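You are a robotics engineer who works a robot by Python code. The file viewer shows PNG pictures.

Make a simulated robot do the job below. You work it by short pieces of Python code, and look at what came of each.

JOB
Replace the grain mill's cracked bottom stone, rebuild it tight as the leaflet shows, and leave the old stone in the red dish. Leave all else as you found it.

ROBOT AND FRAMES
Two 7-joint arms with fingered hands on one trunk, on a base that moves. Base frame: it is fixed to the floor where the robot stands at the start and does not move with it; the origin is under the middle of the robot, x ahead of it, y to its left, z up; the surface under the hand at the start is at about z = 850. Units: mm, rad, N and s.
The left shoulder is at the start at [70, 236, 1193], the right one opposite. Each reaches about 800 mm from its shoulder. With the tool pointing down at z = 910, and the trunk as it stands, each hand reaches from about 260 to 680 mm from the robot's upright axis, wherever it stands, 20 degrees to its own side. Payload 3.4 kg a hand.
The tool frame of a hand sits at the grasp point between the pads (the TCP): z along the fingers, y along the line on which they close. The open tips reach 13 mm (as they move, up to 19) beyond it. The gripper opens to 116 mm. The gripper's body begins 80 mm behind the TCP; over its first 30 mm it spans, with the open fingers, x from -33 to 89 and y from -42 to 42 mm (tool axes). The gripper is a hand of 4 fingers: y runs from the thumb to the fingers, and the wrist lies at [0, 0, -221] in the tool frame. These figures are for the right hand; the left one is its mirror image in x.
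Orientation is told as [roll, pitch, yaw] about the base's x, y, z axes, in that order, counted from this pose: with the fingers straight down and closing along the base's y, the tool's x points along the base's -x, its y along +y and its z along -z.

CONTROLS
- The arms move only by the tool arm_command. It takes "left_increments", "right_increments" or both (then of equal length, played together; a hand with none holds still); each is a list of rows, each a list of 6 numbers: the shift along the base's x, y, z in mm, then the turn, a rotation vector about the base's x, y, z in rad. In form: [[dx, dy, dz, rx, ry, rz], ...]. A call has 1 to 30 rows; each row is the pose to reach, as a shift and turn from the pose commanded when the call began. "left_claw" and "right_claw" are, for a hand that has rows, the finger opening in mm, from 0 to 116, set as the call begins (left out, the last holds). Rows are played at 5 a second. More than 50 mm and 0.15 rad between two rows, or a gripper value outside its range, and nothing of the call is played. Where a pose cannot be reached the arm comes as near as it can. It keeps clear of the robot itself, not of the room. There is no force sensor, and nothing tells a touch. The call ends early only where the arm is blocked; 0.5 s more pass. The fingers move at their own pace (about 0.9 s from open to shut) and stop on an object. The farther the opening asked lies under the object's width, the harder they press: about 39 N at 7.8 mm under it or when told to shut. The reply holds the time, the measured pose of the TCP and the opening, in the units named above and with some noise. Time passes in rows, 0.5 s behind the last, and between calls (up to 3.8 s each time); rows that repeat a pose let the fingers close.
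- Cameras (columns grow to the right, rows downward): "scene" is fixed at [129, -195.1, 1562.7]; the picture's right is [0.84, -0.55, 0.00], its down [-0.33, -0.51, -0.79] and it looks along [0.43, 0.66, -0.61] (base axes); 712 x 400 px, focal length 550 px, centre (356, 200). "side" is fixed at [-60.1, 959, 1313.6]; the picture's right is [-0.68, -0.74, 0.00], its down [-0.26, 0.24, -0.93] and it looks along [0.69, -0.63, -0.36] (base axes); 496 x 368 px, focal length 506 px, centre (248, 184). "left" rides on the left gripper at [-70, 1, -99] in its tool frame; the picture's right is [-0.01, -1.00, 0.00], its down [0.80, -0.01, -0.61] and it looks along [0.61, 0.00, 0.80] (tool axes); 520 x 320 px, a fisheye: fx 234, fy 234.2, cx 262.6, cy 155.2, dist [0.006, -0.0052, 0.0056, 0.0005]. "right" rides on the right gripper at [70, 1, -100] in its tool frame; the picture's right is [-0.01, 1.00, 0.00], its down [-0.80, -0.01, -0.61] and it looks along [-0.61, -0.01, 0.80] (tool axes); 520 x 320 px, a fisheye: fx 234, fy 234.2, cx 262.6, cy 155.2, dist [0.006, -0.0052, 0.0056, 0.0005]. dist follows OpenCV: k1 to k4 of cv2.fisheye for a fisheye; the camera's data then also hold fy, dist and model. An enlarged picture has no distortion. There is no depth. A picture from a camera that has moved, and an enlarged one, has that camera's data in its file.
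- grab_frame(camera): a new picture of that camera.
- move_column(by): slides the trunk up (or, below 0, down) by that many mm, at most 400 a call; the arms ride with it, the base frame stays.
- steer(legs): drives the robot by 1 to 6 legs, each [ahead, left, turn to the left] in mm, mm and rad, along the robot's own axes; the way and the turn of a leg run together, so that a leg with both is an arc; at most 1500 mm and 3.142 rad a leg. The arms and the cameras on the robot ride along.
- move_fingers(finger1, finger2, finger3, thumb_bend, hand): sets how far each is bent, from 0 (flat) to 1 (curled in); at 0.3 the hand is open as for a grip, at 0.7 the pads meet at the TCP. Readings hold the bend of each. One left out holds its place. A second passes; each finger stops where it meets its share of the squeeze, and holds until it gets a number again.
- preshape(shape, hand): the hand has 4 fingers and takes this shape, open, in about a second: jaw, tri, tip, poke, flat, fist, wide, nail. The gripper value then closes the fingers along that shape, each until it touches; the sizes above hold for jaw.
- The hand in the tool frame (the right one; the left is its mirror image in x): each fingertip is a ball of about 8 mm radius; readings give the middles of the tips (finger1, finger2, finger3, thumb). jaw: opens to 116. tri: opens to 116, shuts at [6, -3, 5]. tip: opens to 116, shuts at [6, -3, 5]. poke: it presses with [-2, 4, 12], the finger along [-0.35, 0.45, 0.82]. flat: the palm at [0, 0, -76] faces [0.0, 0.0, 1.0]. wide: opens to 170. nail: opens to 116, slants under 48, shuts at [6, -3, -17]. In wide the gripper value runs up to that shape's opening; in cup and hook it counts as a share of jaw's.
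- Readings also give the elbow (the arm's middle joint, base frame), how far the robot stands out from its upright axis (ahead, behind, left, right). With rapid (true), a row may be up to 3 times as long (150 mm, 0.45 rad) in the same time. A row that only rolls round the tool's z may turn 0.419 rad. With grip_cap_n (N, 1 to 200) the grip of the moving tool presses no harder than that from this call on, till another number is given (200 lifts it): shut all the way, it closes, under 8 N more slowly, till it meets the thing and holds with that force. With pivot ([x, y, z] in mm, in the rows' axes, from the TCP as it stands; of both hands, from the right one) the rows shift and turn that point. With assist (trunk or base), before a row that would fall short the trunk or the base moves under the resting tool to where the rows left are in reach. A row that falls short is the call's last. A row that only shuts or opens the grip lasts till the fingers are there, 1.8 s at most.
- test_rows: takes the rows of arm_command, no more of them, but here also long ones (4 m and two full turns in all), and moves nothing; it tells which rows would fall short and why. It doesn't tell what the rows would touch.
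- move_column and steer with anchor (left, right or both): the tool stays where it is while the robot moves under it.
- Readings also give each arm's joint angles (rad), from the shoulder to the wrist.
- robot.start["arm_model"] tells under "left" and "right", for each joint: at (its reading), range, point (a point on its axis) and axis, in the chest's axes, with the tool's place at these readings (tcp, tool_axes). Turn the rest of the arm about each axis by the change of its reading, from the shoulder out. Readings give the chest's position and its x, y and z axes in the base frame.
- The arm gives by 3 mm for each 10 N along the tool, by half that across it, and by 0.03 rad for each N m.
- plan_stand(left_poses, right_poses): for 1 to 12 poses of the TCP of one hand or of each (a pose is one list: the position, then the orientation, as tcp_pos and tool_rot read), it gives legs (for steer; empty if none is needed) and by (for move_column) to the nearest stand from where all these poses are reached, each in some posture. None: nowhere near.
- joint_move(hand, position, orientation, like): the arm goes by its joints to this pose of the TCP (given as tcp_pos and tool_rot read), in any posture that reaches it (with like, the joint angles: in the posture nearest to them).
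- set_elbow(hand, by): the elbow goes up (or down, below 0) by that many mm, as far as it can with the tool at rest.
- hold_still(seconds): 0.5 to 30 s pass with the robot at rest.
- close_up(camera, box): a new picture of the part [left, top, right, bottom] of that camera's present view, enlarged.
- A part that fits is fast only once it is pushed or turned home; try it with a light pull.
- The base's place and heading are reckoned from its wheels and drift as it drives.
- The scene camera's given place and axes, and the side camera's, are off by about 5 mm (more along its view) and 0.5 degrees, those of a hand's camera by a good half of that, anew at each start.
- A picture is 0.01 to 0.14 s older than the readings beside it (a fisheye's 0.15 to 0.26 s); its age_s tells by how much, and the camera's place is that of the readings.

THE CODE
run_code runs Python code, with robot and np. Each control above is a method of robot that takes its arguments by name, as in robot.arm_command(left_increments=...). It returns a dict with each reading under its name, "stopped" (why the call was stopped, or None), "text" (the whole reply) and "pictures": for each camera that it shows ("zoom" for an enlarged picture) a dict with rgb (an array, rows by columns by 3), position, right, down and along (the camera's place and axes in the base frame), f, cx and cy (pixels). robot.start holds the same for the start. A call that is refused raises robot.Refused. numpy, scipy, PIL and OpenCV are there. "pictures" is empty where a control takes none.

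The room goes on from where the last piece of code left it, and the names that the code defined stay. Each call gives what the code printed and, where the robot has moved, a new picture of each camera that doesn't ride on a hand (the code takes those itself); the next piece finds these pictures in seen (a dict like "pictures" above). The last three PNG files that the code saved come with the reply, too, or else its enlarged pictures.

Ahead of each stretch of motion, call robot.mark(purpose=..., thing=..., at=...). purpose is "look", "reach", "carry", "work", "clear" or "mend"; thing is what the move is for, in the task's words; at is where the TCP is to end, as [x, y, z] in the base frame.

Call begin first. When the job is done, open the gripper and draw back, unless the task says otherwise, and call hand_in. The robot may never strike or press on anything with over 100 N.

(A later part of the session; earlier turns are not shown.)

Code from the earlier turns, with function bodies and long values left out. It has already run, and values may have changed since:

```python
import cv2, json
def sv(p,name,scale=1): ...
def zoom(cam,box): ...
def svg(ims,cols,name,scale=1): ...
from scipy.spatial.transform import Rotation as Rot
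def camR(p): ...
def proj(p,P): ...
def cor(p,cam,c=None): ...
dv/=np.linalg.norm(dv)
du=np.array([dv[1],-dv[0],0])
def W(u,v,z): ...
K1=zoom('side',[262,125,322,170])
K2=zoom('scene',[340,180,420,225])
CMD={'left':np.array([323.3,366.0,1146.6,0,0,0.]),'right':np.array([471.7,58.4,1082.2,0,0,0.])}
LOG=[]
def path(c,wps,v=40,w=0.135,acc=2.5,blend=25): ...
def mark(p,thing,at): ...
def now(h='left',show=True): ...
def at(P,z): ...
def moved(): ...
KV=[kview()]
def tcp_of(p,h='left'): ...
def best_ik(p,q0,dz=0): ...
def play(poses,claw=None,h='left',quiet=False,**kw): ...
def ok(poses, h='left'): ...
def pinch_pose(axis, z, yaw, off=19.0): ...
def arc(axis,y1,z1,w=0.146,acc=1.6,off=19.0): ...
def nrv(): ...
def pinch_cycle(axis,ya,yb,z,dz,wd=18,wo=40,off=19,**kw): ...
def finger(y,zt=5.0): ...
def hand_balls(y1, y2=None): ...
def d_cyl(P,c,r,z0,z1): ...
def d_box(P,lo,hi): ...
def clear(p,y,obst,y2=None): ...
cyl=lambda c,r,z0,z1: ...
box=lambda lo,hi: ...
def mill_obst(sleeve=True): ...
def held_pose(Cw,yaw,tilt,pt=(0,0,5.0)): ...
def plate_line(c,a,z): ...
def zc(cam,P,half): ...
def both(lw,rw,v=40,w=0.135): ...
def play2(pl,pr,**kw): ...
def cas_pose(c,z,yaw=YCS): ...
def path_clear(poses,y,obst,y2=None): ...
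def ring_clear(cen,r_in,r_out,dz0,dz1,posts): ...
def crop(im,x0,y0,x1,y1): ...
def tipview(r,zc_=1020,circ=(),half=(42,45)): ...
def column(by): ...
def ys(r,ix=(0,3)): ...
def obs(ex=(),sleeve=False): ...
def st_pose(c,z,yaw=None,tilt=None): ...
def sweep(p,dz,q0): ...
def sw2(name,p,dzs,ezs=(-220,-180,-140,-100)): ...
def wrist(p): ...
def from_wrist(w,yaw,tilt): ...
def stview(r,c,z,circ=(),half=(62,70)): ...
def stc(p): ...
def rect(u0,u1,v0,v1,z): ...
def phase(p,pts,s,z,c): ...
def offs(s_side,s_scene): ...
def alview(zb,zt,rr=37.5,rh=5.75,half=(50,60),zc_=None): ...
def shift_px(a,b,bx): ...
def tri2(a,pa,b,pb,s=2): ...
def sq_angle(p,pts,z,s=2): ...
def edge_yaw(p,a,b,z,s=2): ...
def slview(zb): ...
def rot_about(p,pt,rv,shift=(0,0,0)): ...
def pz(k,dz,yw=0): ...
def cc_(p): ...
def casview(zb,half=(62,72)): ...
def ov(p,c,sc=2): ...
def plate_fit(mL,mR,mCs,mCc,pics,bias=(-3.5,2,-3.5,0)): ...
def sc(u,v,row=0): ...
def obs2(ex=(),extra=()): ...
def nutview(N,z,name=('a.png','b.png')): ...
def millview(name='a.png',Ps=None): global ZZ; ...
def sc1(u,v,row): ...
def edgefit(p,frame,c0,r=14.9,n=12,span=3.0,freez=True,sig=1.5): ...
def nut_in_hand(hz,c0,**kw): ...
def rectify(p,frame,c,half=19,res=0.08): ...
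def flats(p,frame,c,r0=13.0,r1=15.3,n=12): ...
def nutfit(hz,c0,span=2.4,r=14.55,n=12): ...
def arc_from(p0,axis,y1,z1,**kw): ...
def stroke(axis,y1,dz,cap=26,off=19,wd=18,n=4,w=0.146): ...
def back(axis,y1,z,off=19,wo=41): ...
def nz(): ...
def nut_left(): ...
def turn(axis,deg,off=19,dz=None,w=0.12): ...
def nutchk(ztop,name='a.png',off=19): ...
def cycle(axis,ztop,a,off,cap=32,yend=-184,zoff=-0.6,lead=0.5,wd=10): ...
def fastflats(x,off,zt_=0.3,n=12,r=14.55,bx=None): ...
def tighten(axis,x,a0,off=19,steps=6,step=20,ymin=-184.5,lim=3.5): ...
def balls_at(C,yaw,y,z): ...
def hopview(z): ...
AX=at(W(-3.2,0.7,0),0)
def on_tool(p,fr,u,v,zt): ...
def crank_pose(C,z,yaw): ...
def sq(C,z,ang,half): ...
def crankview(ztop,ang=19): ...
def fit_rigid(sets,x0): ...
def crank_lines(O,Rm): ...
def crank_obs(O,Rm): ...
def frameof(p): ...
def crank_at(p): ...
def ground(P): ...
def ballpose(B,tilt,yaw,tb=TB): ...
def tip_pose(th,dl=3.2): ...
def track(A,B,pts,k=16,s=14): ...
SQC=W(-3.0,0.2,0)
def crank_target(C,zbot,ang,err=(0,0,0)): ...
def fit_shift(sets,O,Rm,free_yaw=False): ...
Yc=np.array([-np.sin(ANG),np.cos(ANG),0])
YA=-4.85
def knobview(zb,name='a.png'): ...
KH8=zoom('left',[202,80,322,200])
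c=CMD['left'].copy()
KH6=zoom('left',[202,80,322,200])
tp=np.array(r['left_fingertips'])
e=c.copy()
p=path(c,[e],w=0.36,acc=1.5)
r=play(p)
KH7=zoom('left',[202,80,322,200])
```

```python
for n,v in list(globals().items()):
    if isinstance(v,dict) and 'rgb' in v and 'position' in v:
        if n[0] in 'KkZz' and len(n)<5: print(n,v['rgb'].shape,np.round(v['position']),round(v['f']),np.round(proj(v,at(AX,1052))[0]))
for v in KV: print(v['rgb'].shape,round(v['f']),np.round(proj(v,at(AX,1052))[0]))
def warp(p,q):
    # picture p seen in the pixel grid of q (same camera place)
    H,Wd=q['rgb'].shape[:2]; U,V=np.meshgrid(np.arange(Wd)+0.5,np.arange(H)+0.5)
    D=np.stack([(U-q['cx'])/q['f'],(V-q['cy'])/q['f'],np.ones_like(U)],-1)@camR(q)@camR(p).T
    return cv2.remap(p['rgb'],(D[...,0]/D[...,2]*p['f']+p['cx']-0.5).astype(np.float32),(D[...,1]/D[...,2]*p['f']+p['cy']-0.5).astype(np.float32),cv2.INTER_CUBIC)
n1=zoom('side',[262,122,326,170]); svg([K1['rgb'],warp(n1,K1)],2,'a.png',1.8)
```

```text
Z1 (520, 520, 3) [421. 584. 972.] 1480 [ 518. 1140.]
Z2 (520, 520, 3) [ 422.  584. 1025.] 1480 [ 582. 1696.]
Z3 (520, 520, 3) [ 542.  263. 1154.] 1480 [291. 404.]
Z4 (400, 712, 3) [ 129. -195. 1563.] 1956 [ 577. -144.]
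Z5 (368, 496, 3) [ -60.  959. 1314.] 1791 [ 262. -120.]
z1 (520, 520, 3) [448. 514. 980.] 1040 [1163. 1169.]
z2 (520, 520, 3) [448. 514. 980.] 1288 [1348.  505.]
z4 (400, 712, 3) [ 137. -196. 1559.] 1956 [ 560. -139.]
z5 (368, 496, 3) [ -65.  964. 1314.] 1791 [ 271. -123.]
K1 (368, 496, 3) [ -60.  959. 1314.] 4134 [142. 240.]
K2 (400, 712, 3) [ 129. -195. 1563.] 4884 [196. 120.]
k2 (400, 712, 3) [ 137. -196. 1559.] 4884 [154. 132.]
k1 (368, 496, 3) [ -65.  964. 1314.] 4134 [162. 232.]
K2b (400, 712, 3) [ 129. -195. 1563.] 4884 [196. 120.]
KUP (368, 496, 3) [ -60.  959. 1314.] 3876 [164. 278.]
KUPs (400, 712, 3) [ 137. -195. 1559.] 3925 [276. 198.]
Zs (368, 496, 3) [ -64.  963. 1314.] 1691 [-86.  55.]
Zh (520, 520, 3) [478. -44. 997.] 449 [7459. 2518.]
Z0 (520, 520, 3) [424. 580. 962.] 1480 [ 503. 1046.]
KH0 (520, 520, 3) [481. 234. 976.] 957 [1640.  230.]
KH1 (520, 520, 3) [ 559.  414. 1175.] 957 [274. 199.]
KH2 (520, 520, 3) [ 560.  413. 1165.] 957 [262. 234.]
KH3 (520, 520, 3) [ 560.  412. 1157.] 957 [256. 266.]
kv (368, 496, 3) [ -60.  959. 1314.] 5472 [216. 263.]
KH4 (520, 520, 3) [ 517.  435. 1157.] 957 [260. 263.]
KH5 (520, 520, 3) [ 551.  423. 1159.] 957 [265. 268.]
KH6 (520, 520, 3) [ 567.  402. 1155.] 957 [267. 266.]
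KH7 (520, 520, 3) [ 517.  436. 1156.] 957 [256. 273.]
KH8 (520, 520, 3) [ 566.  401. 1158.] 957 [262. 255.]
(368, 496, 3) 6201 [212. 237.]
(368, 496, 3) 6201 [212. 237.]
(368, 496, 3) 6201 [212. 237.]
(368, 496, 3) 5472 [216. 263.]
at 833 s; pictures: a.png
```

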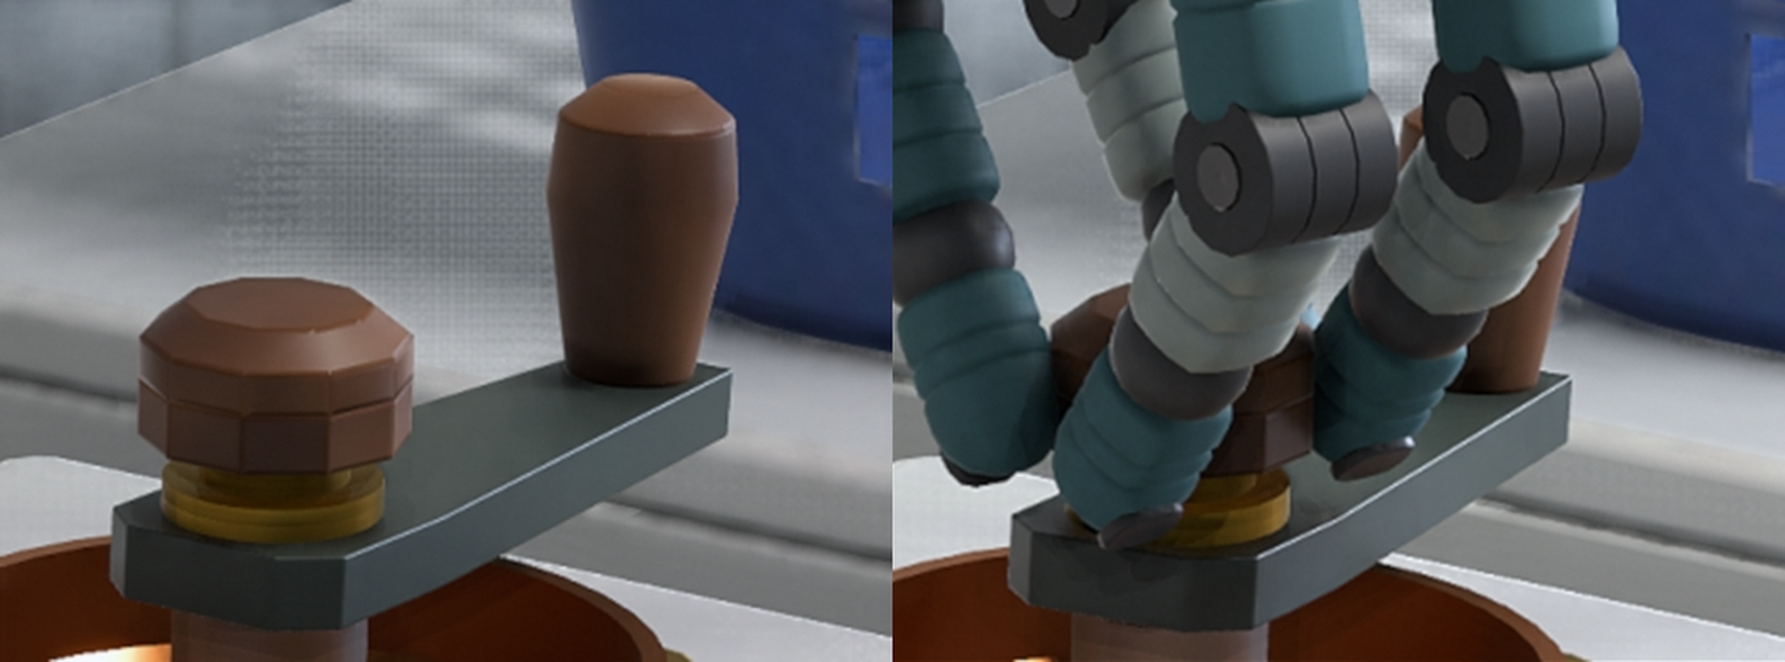

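```python
c=CMD['left'].copy(); e=c.copy(); e[5]=0.80; e[2]=1059.0
p=[c]+path(c,[e],w=0.40,acc=1.5); assert ok(p)
mark('reach','knob',e)
r=play(p,claw=26); now(); KH8=zoom('left',[202,80,322,200]); sv(KH8,'h.png',1.5)
def same(q,cam):
    b0=robot.grab_frame(camera=cam)['pictures'][cam]; H,Wd=q['rgb'].shape[:2]
    D=np.array([[(u-q['cx'])/q['f'],(v-q['cy'])/q['f'],1] for u,v in ((0,0),(Wd,H),(0,H),(Wd,0))])@camR(q)
    px=proj(b0,b0['position']+1000*D); lo=np.floor(px.min(0)); hi=np.ceil(px.max(0))
    n=dict(q); n['rgb']=warp(zoom(cam,[int(lo[0]),int(lo[1]),int(hi[0]),int(hi[1])]),q); return n
N1=same(K1,'side'); N2=same(K2,'scene')
def cr(p,b,s): return cv2.resize(p['rgb'][b[1]:b[3],b[0]:b[2]],None,fx=s,fy=s,interpolation=cv2.INTER_CUBIC)
svg([cr(K1,(50,140,250,368),4),cr(N1,(50,140,250,368),4)],2,'a.png'); svg([cr(K2,(90,20,300,250),4),cr(N2,(90,20,300,250),4)],2,'b.png')
```

```text
t 837.9 M [  -2.7    0.9 1059.8] yaw 0.800 err [-0.4  1.9  0.8] [0.004 0.004 0.002] w 25.2 stop None
   j [1.134, 1.007, -0.869, 1.539, 1.318, -1.885, 2.782] tips [[-18.6, 21.9, 3.8], [18.8, 21.2, 5.3], [19.6, -20.9, 5.3], [-19.2, -20.4, 4.8]]
now M [  -3.5   -0.5 1059. ] err [-0.9  0.3 -0. ] [0.004 0.005 0.001]
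at 838 s; pictures: scene, side, h.png, a.png, b.png
```

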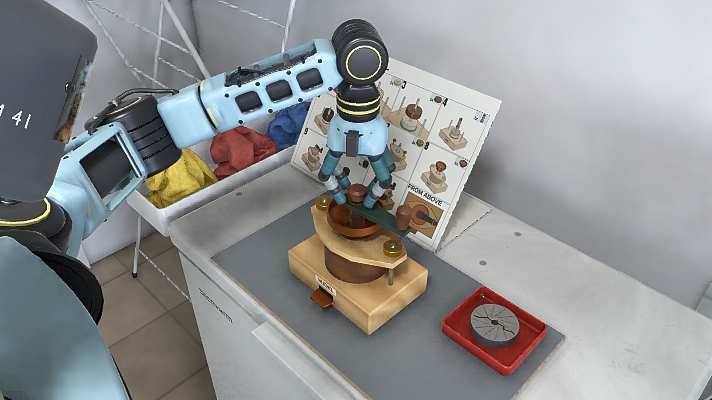

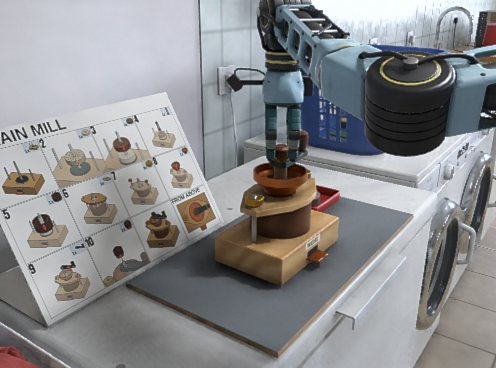

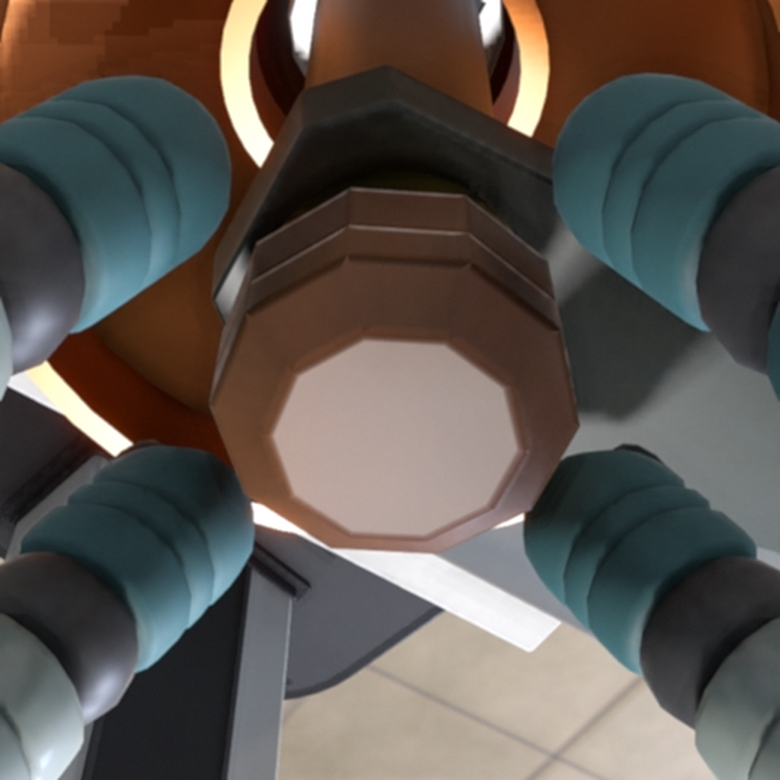

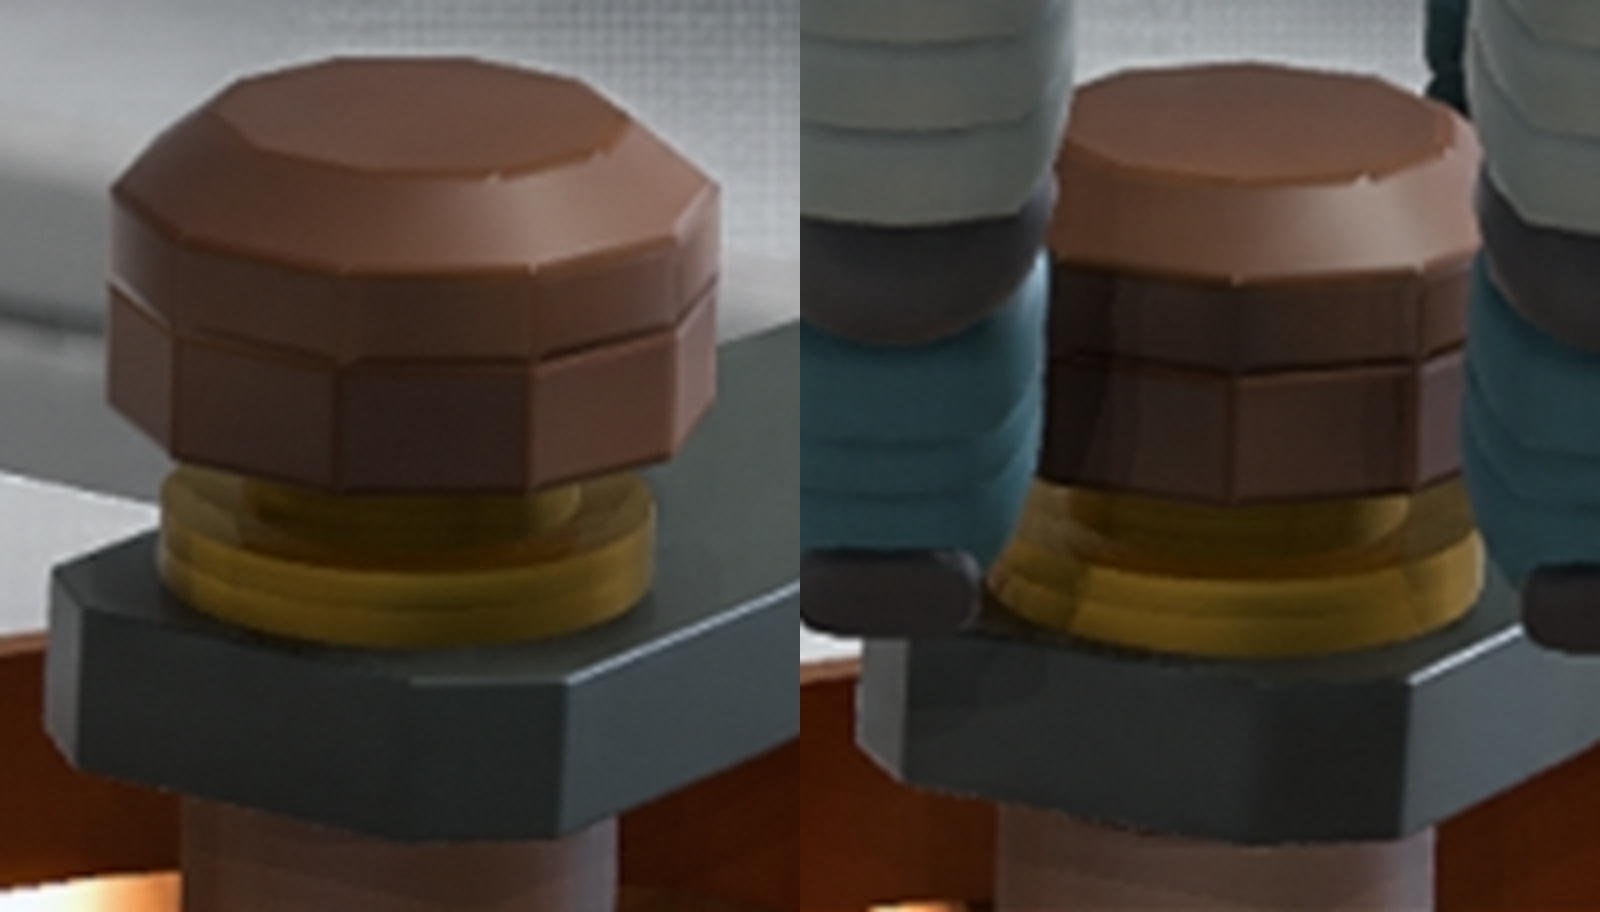

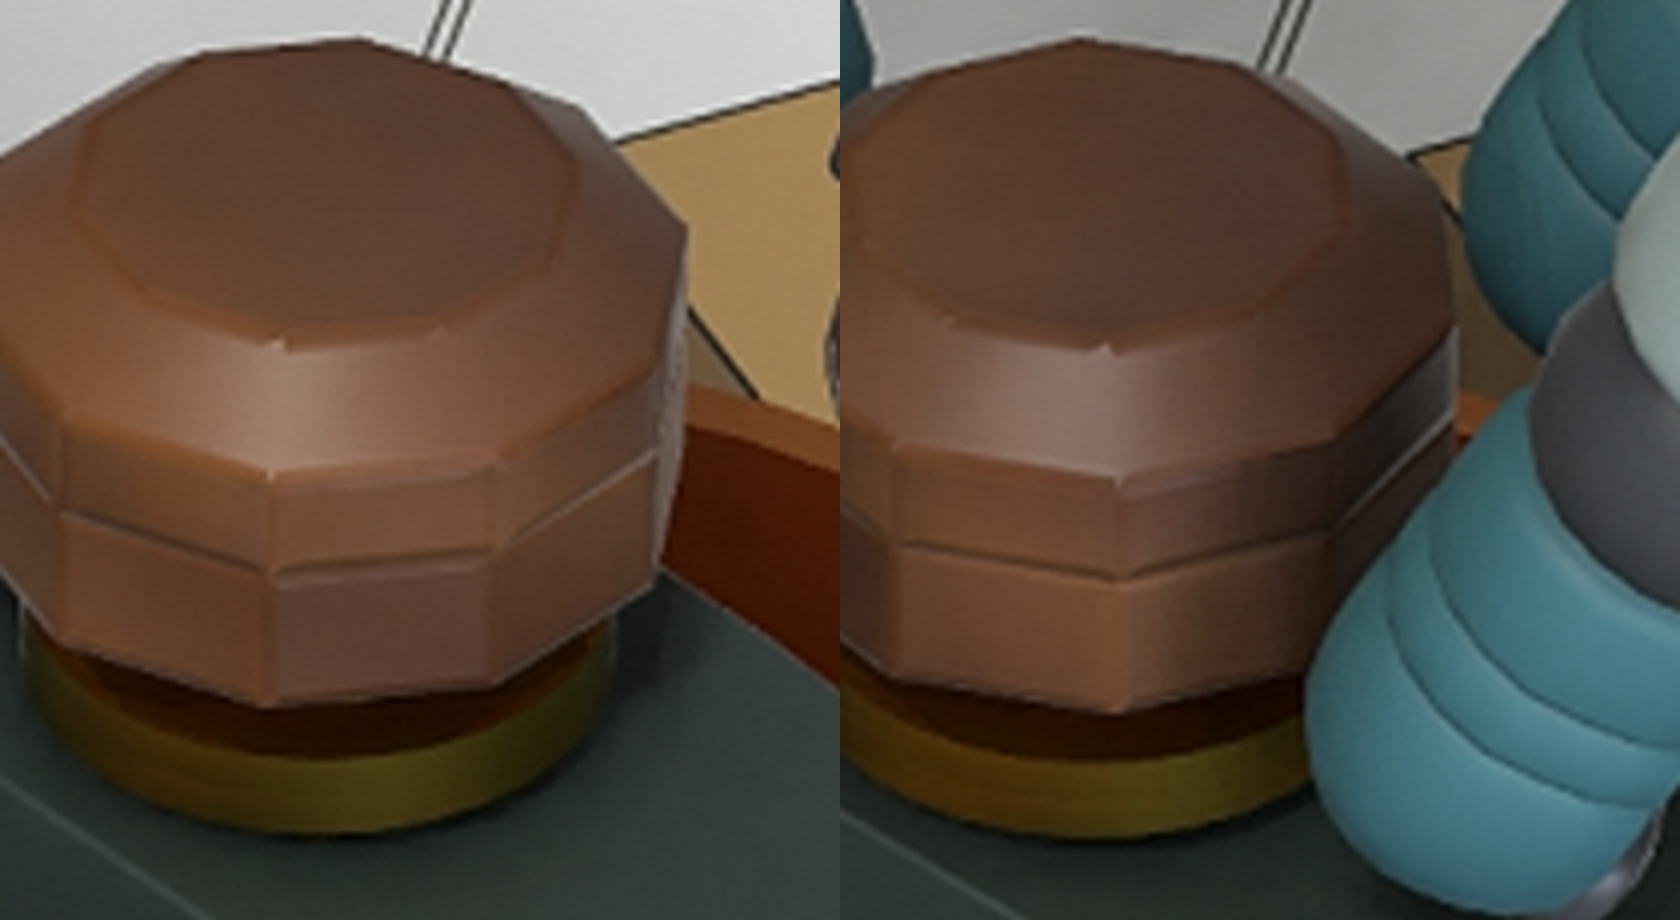

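```python
def kflats():
    hz=zoom('left',[202,80,322,200]); g=cv2.GaussianBlur(hz['rgb'].astype(np.float32),(0,0),1.2); fr=tcp_of(hz); best=None
    zt=CMD['left'][2]-1.5-1065.3
    q=cor(hz,'left')
    for dx in np.arange(-2.5,2.6,0.5):
        for dy in np.arange(-1.5,1.6,0.5):
            a,s=flats(q,fr,(dx,dy,zt),r0=9.0,r1=11.3,n=10)
            if best is None or s>best[1]: best=(round(float(a),1),round(float(s),2),dx,dy)
    return best,hz
def kturn(deg,w=0.2):
    c=CMD['left'].copy(); e=c.copy(); e[5]-=np.radians(deg); e[2]-=deg/288
    r=play(path(c,[e],w=w,acc=1.2),quiet=True)
    er=(Rot.from_euler('xyz',r['left_tool_rot'])*Rot.from_euler('xyz',e[3:]).inv()).as_rotvec()
    f,hz=kflats(); print('yaw %.1f'%np.degrees(e[5]),'tips',r['left_fingertips'],'err',er.round(3),'flats',f); now(); return hz
print(kflats()[0])
c=CMD['left'].copy(); mark('work','knob',c)
r=play([c]*4,claw=6,grip_cap_n=200); now(); f,hz0=kflats(); print(f)
hz=kturn(80,0.25); moved(); svg([hz0['rgb'],hz['rgb']],2,'h.png',1.5)
```

```text
(3.4, 0.87, np.float64(-2.5), np.float64(0.5))
t 839.7 M [  -3.1    1.  1056.9] yaw 0.800 err [-0.8  1.9 -2.1] [ 0.003  0.004 -0.   ] w 6.9 stop None
   j [1.131, 1.011, -0.869, 1.543, 1.318, -1.88, 2.782] tips [[-18.9, 6.6, 3.3], [19.2, 8.0, 2.7], [19.0, -9.6, 3.2], [-20.7, -6.0, 1.5]]
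now M [  -3.7   -0.4 1056.2] err [-1.1  0.3 -2.8] [ 0.004  0.006 -0.001]
(3.7, 0.87, np.float64(-2.5), np.float64(0.5))
yaw -34.2 tips [[-18.7, 7.8, 2.7], [18.3, 9.2, 4.3], [19.3, -11.8, 4.0], [-20.3, -7.4, 3.6]] err [0.006 0.004 0.   ] flats (1.1, 0.74, np.float64(-0.5), np.float64(0.0))
now M [  -2.2    1.5 1057.8] err [-0.1  2.5 -0.9] [ 0.009  0.    -0.   ]
base shift px (0.5 mm each) [(0, 0, 0.96), (-1, 0, 0.99), (0, 7, 0.98)]
at 843 s; pictures: scene, side, h.png
```

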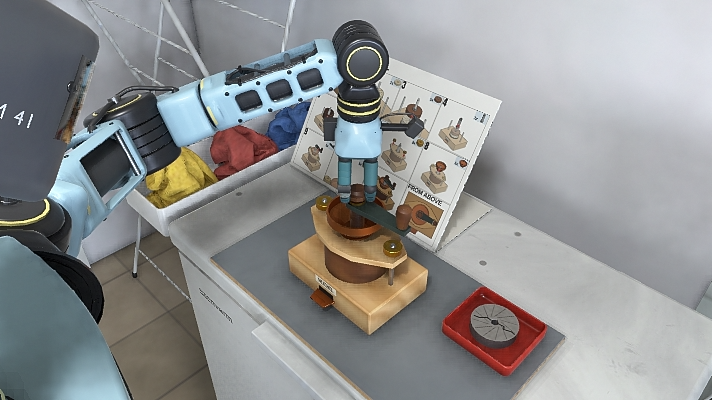

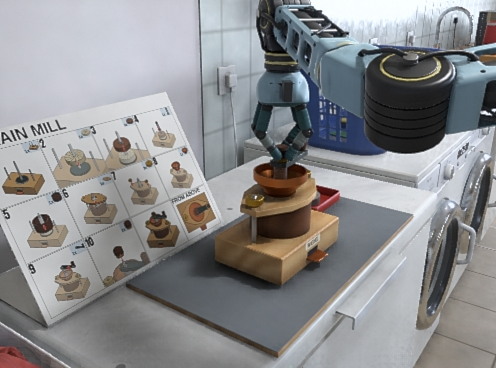

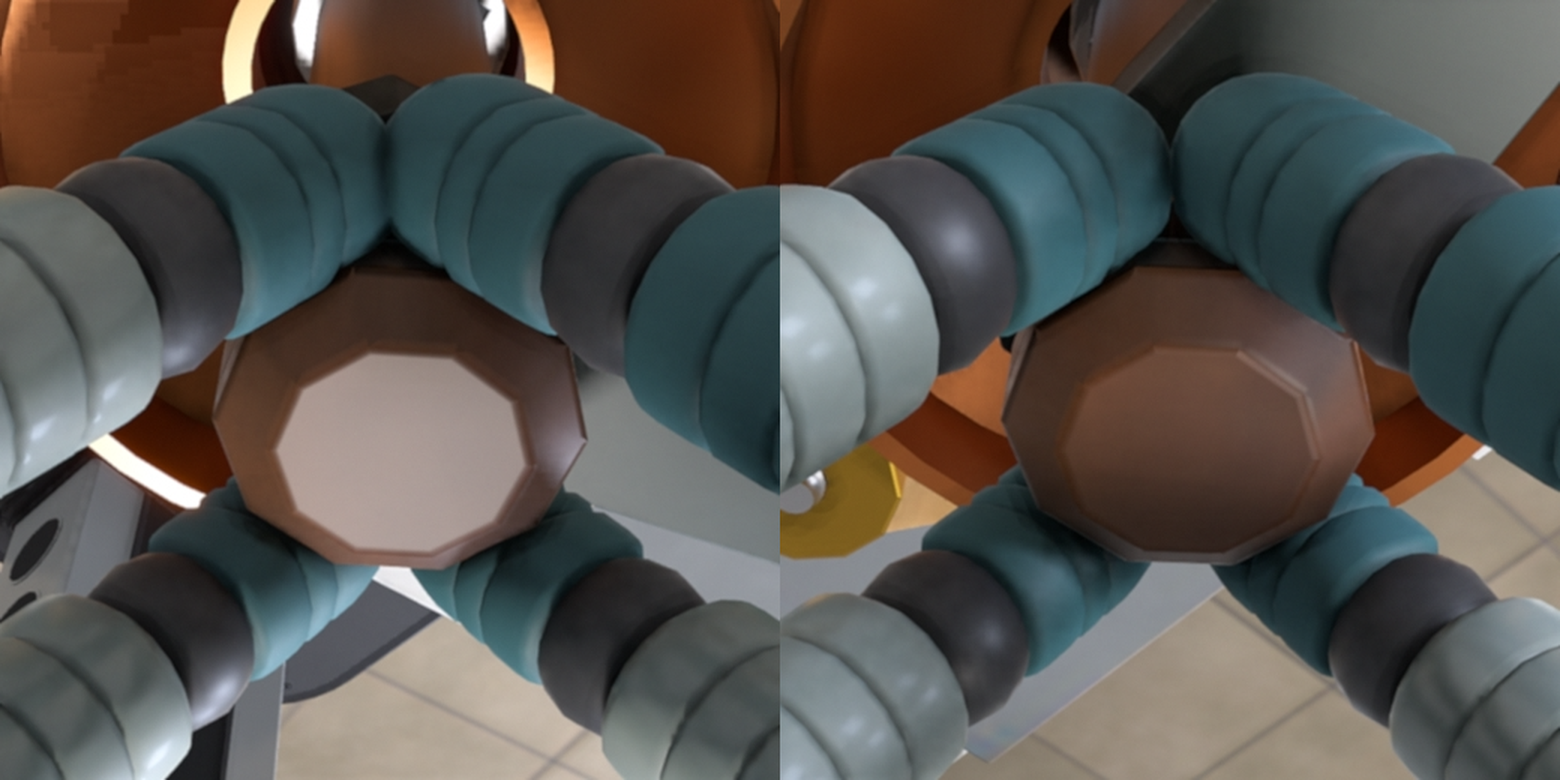

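```python
hz2=kturn(50,0.2); moved(); svg([hz['rgb'],hz2['rgb']],2,'h.png',1.5)
N1=same(K1,'side'); svg([K1['rgb'],N1['rgb']],2,'a.png',1.8)
```

```text
yaw -84.2 tips [[-18.9, 11.4, 5.2], [18.3, 9.2, 4.3], [18.8, -10.9, 4.5], [-18.7, -9.2, 3.8]] err [ 0.005 -0.001  0.001] flats (-11.5, 0.48, np.float64(-1.0), np.float64(-1.5))
now M [  -4.     1.6 1057.8] err [-1.9  2.3 -0.8] [ 0.007 -0.001  0.001]
base shift px (0.5 mm each) [(0, 0, 0.96), (-1, 0, 0.99), (0, 7, 0.98)]
at 845 s; pictures: scene, side, h.png, a.png
```

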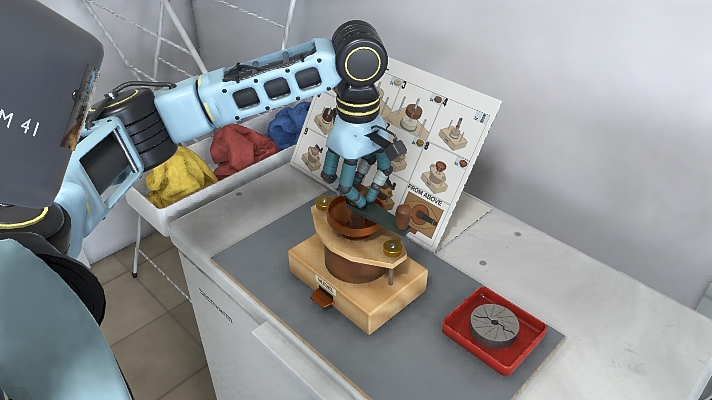

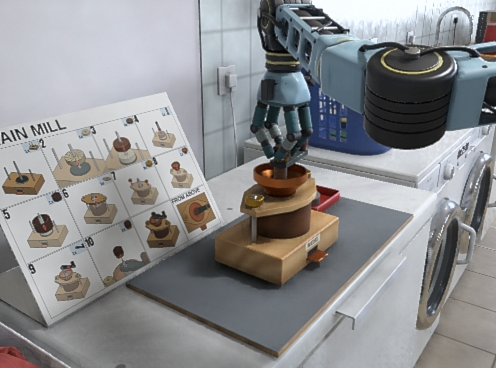

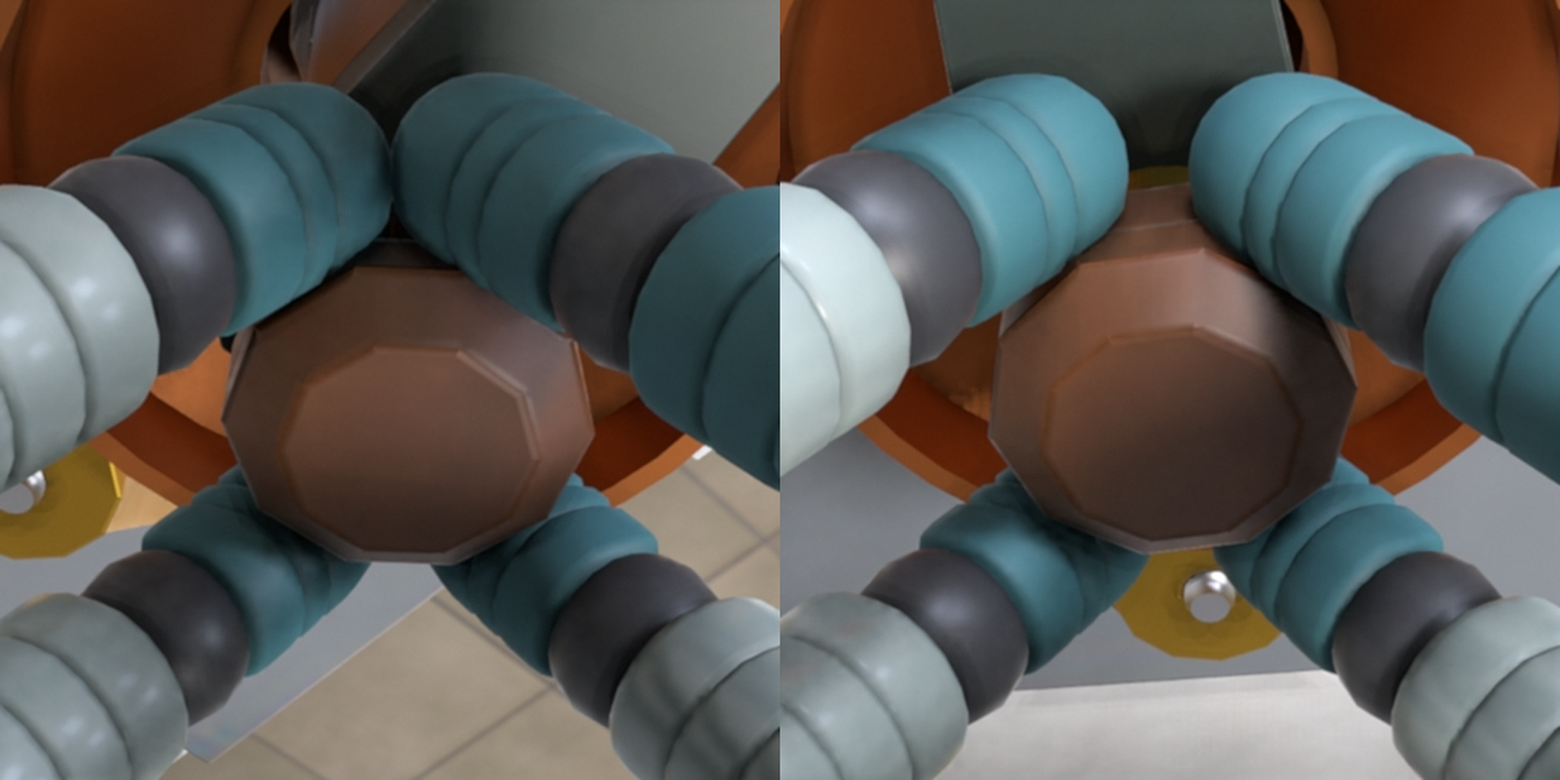

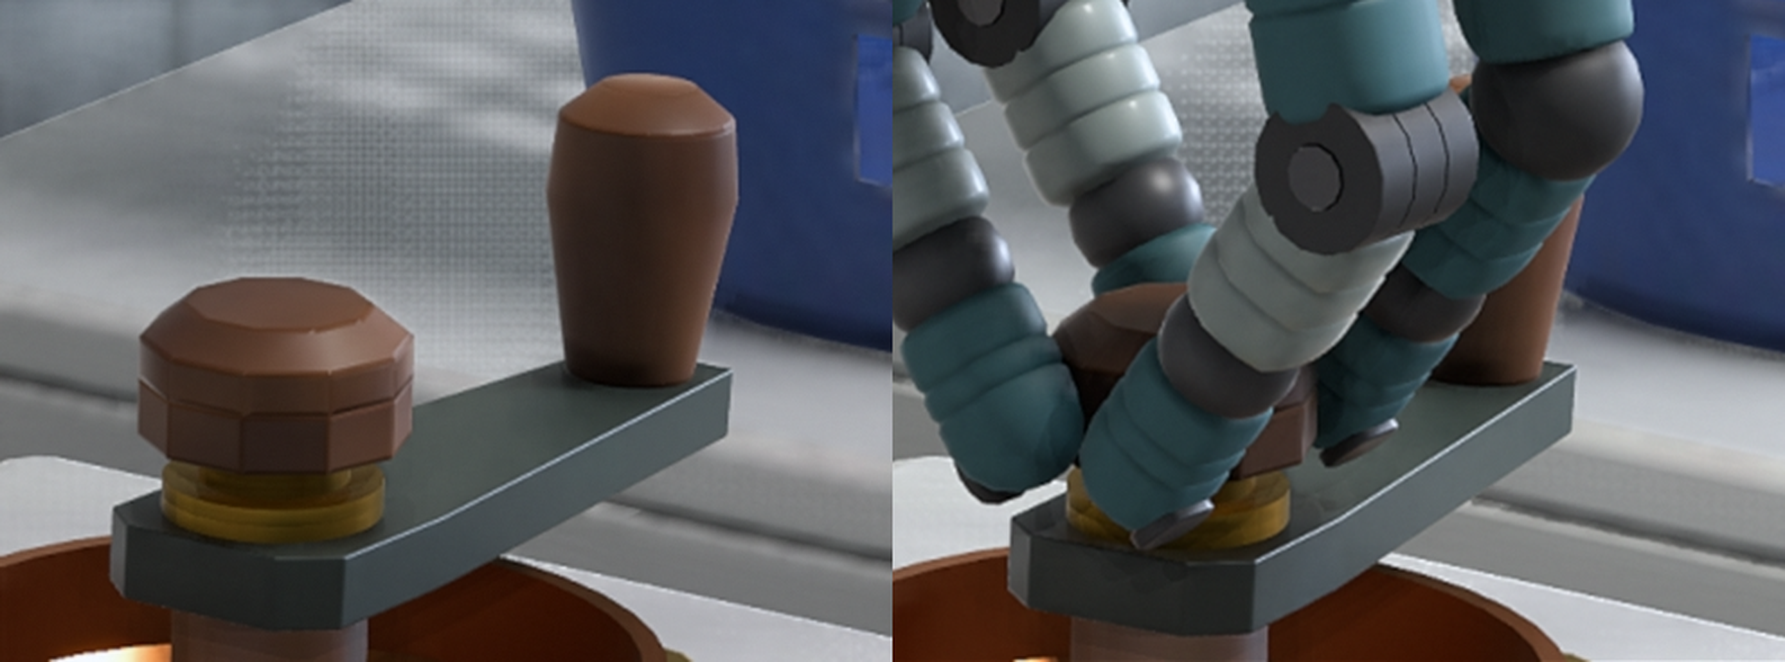

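```python
KAX=W(-2.9,-0.8,0)
c=CMD['left'].copy(); e=pinch_pose(KAX,1058.0,np.radians(-90.0))
sag=Rot.from_rotvec(np.radians(2.0)*Yc).as_matrix()@Rot.from_euler('z',np.radians(-72.5)).as_matrix(); CO=at(SQC,1030.6)
o=obs2(ex=('crank','handle','mat','knob'))+crank_obs(CO,sag)
full=arc_from(e,KAX,-4.85,1057.4)
print(path_clear([e]+full,29,o)[:3],path_clear([e]+full,20,o,14)[:3],ok([e]+full))
mark('reach','knob',e)
r=play([c,c]+path(c,[e],v=8,w=0.1,acc=1.2),claw=42); P_,Rt_=now()
hz=zoom('left',[212,55,312,155]); sv(hz,'h.png',1.8)
Bw=P_+np.array(r['left_fingertips'])@Rt_.T
N1=same(K1,'side'); N2=same(K2,'scene')
svg([cr(K1,(50,140,250,368),4),cr(N1,(50,140,250,368),4)],2,'a.png'); svg([cr(K2,(70,20,300,250),4),cr(N2,(70,20,300,250),4)],2,'b.png')
```

```text
[(6.0, 'arm', 'tip'), (9.5, 'handle', 'mid'), (12.9, 'sleeve', 'tip')] [(4.6, 'arm', 'tip'), (5.5, 'spindle', 'tip'), (7.3, 'sleeve', 'tip')] True
t 846.9 M [   0.2   18.6 1058. ] yaw -1.571 err [-1.1  0.6  0. ] [0.002 0.001 0.002] w 40.9 stop None
   j [1.211, 1.065, -0.972, 1.513, 1.374, -1.836, 0.37] tips [[-19.5, 29.7, 5.5], [19.6, 29.1, 5.1], [18.9, -28.6, 5.7], [-19.0, -29.4, 4.8]]
now M [   0.1   20.6 1058.2] err [-1.6  2.5  0.2] [ 0.004 -0.     0.   ]
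at 847 s; pictures: scene, side, h.png, a.png, b.png
```

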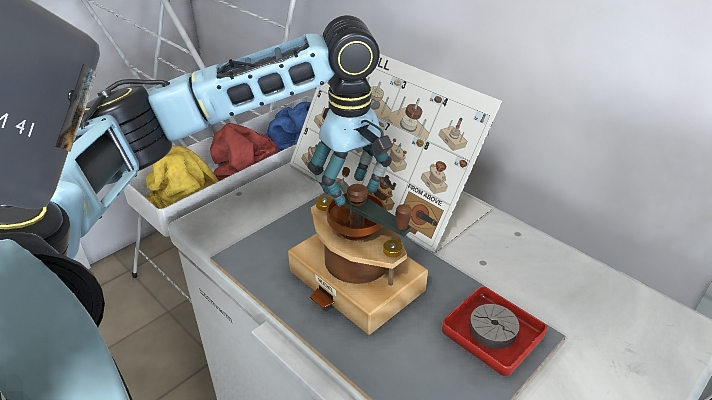

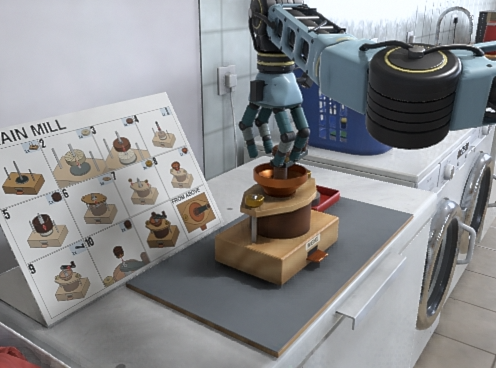

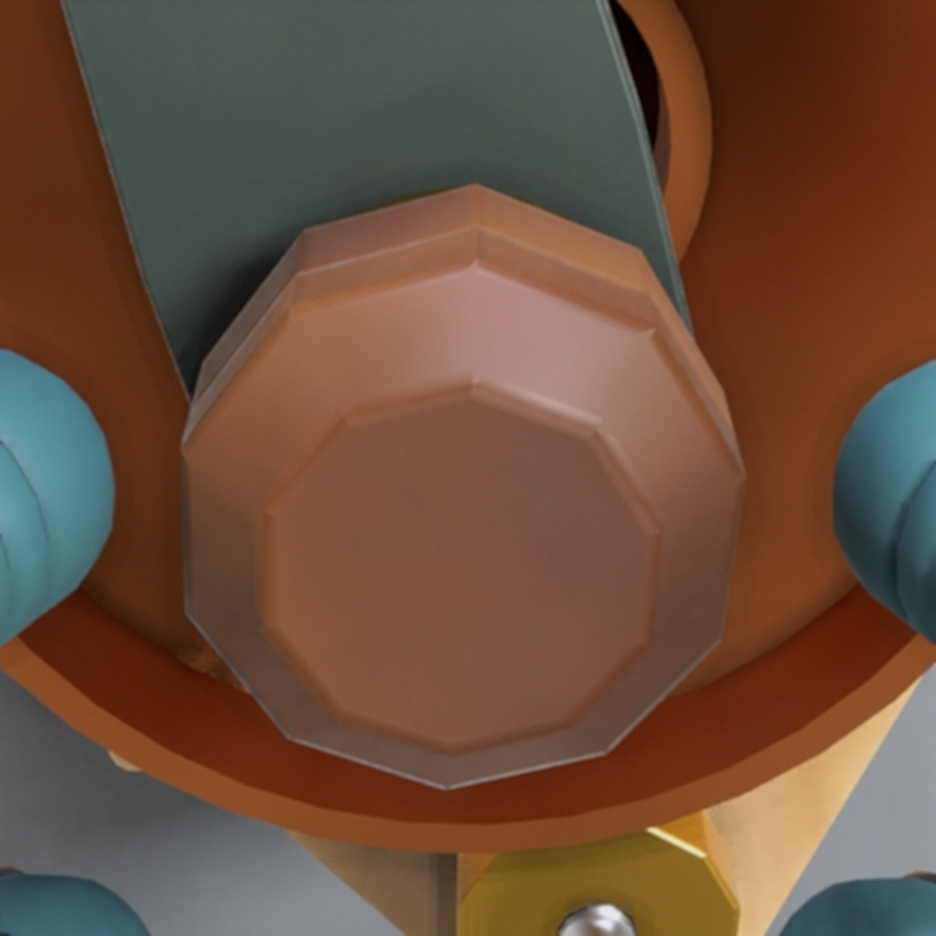

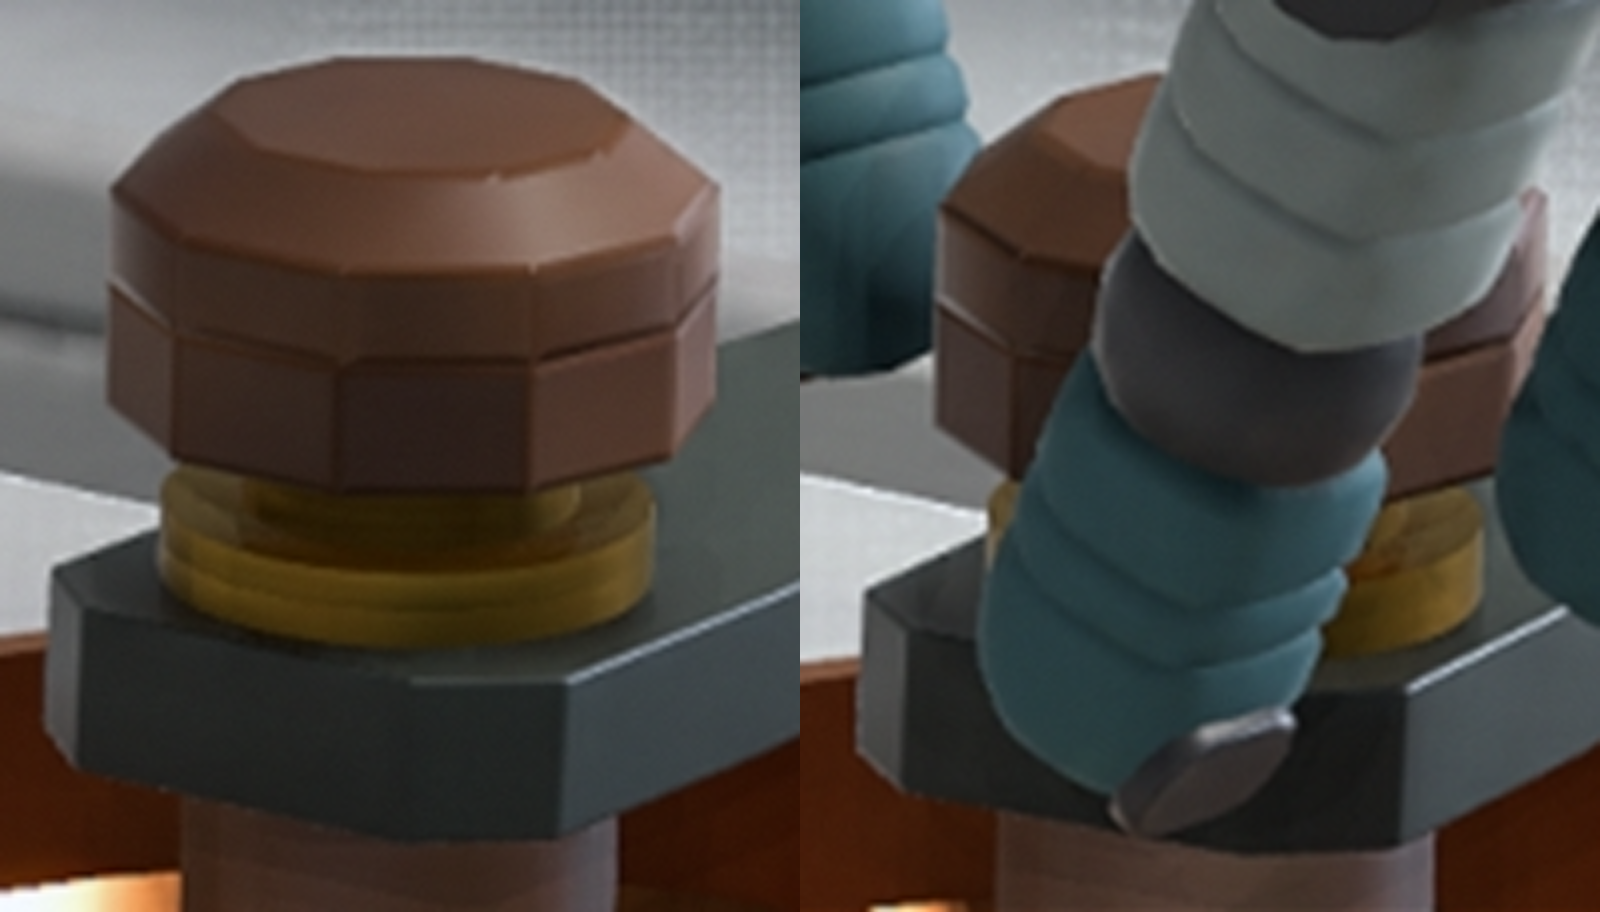

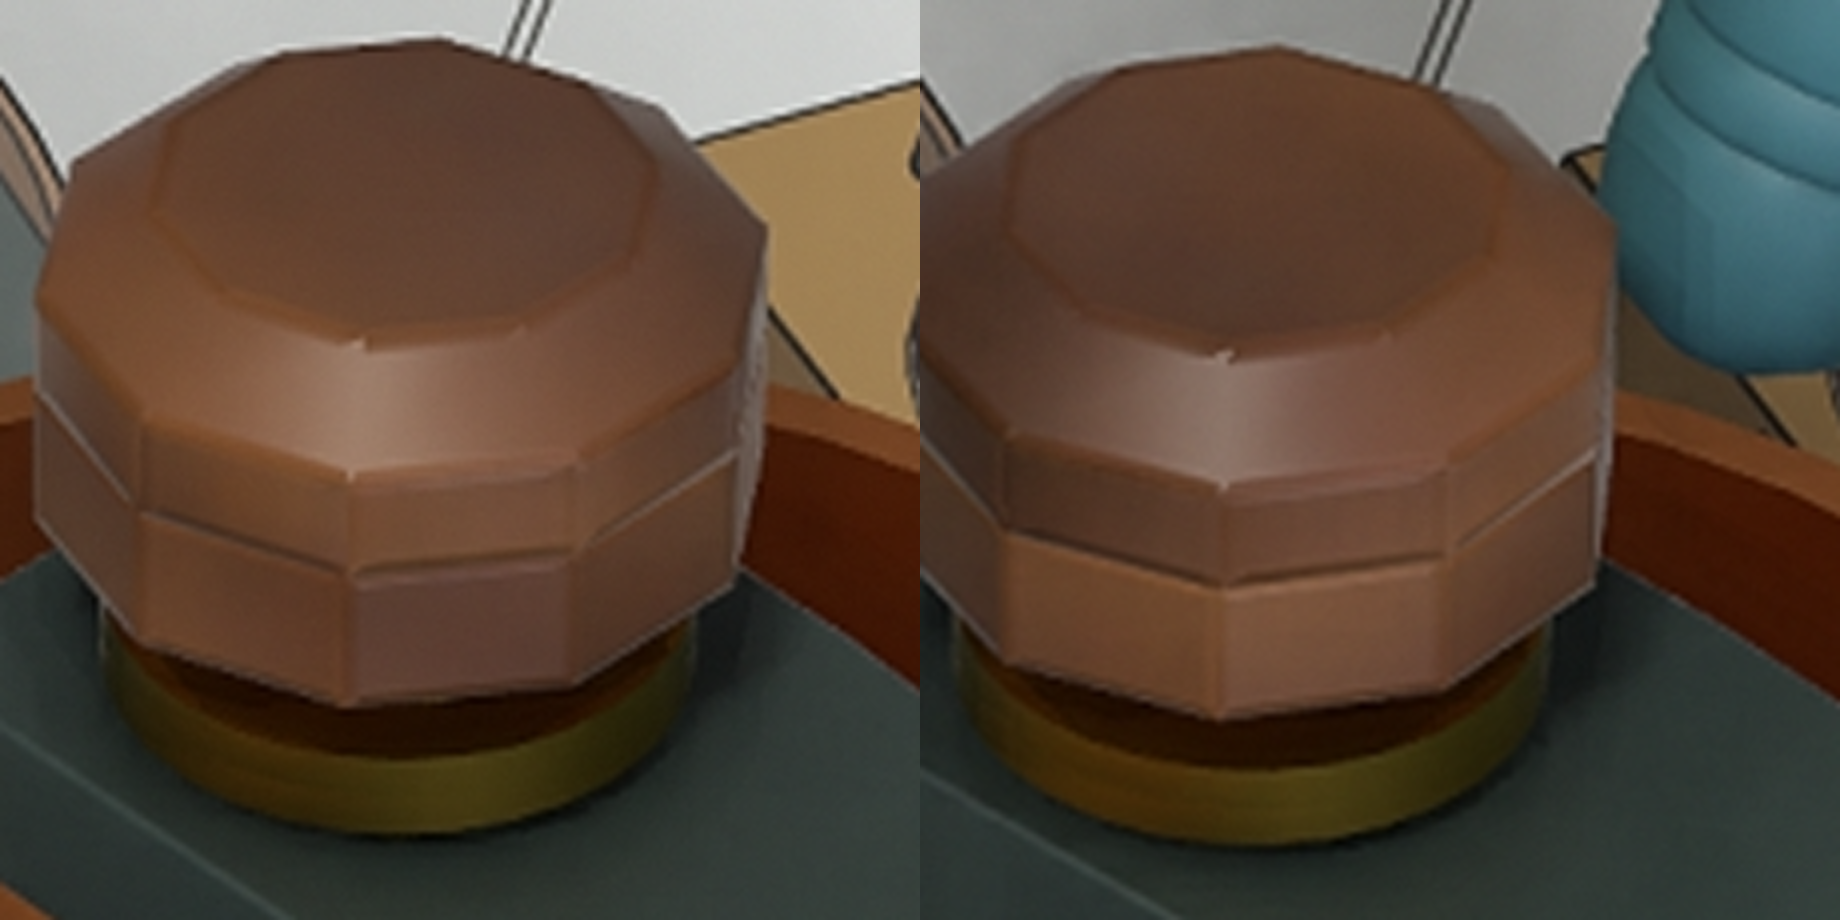

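```python
KAX2=KAX+np.array([0.6,-1.9,0])
e=pinch_pose(KAX2,1057.8,np.radians(-92.5)); mark('work','knob',e)
r=play([e],quiet=True)
r=play([e]*4,claw=13,grip_cap_n=34); now()
def kfl2():
    hz=zoom('left',[212,55,312,155]); fr=tcp_of(hz); q=cor(hz,'left'); best=None; zt=CMD['left'][2]-1.0-1064.8
    for dx in np.arange(-23,-15.9,0.5):
        for dy in np.arange(-2,2.1,0.5):
            a,s=flats(q,fr,(dx,dy,zt),r0=9.3,r1=11.3,n=10)
            if best is None or s>best[1]: best=(round(float(a),1),round(float(s),2),float(dx),float(dy))
    return best,hz
f,hz0=kfl2(); print(f)
r=turn(KAX2,25); now(); f,hz=kfl2(); print(f); svg([hz0['rgb'],hz['rgb']],2,'h.png',1.5)
```

```text
t 849.0 M [   2.3   17.2 1056.9] yaw -1.614 err [-0.2  1.6 -0.9] [ 0.001 -0.    -0.005] w 23.0 stop None
   j [1.208, 1.061, -0.974, 1.515, 1.37, -1.829, 0.326] tips [[-18.9, 18.8, 4.1], [18.9, 5.4, -2.0], [18.4, -4.7, -1.2], [-18.4, -18.8, 3.3]]
now M [   0.4   17.8 1057. ] err [-2.2  1.8 -0.8] [ 0.001 -0.004 -0.004]
(-14.6, 0.91, -22.5, -1.5)
t 850.7 yaw -117.5 tips [[-18.9, 18.8, 4.1], [18.9, 5.4, -2.0], [18.4, -4.7, -1.2], [-19.6, -18.6, 3.9]] err [-2.2  1.6  0.1] [ 0.004 -0.004  0.006]
base shift px (0.5 mm each) [(0, 0, 0.95), (-1, 0, 0.99), (0, 9, 0.98)]
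now M [   8.1   15.  1057.3] err [-2.   2.8 -0.4] [ 0.003 -0.007  0.007]
(13.5, 0.89, -23.0, -1.0)
at 851 s; pictures: scene, side, h.png
```

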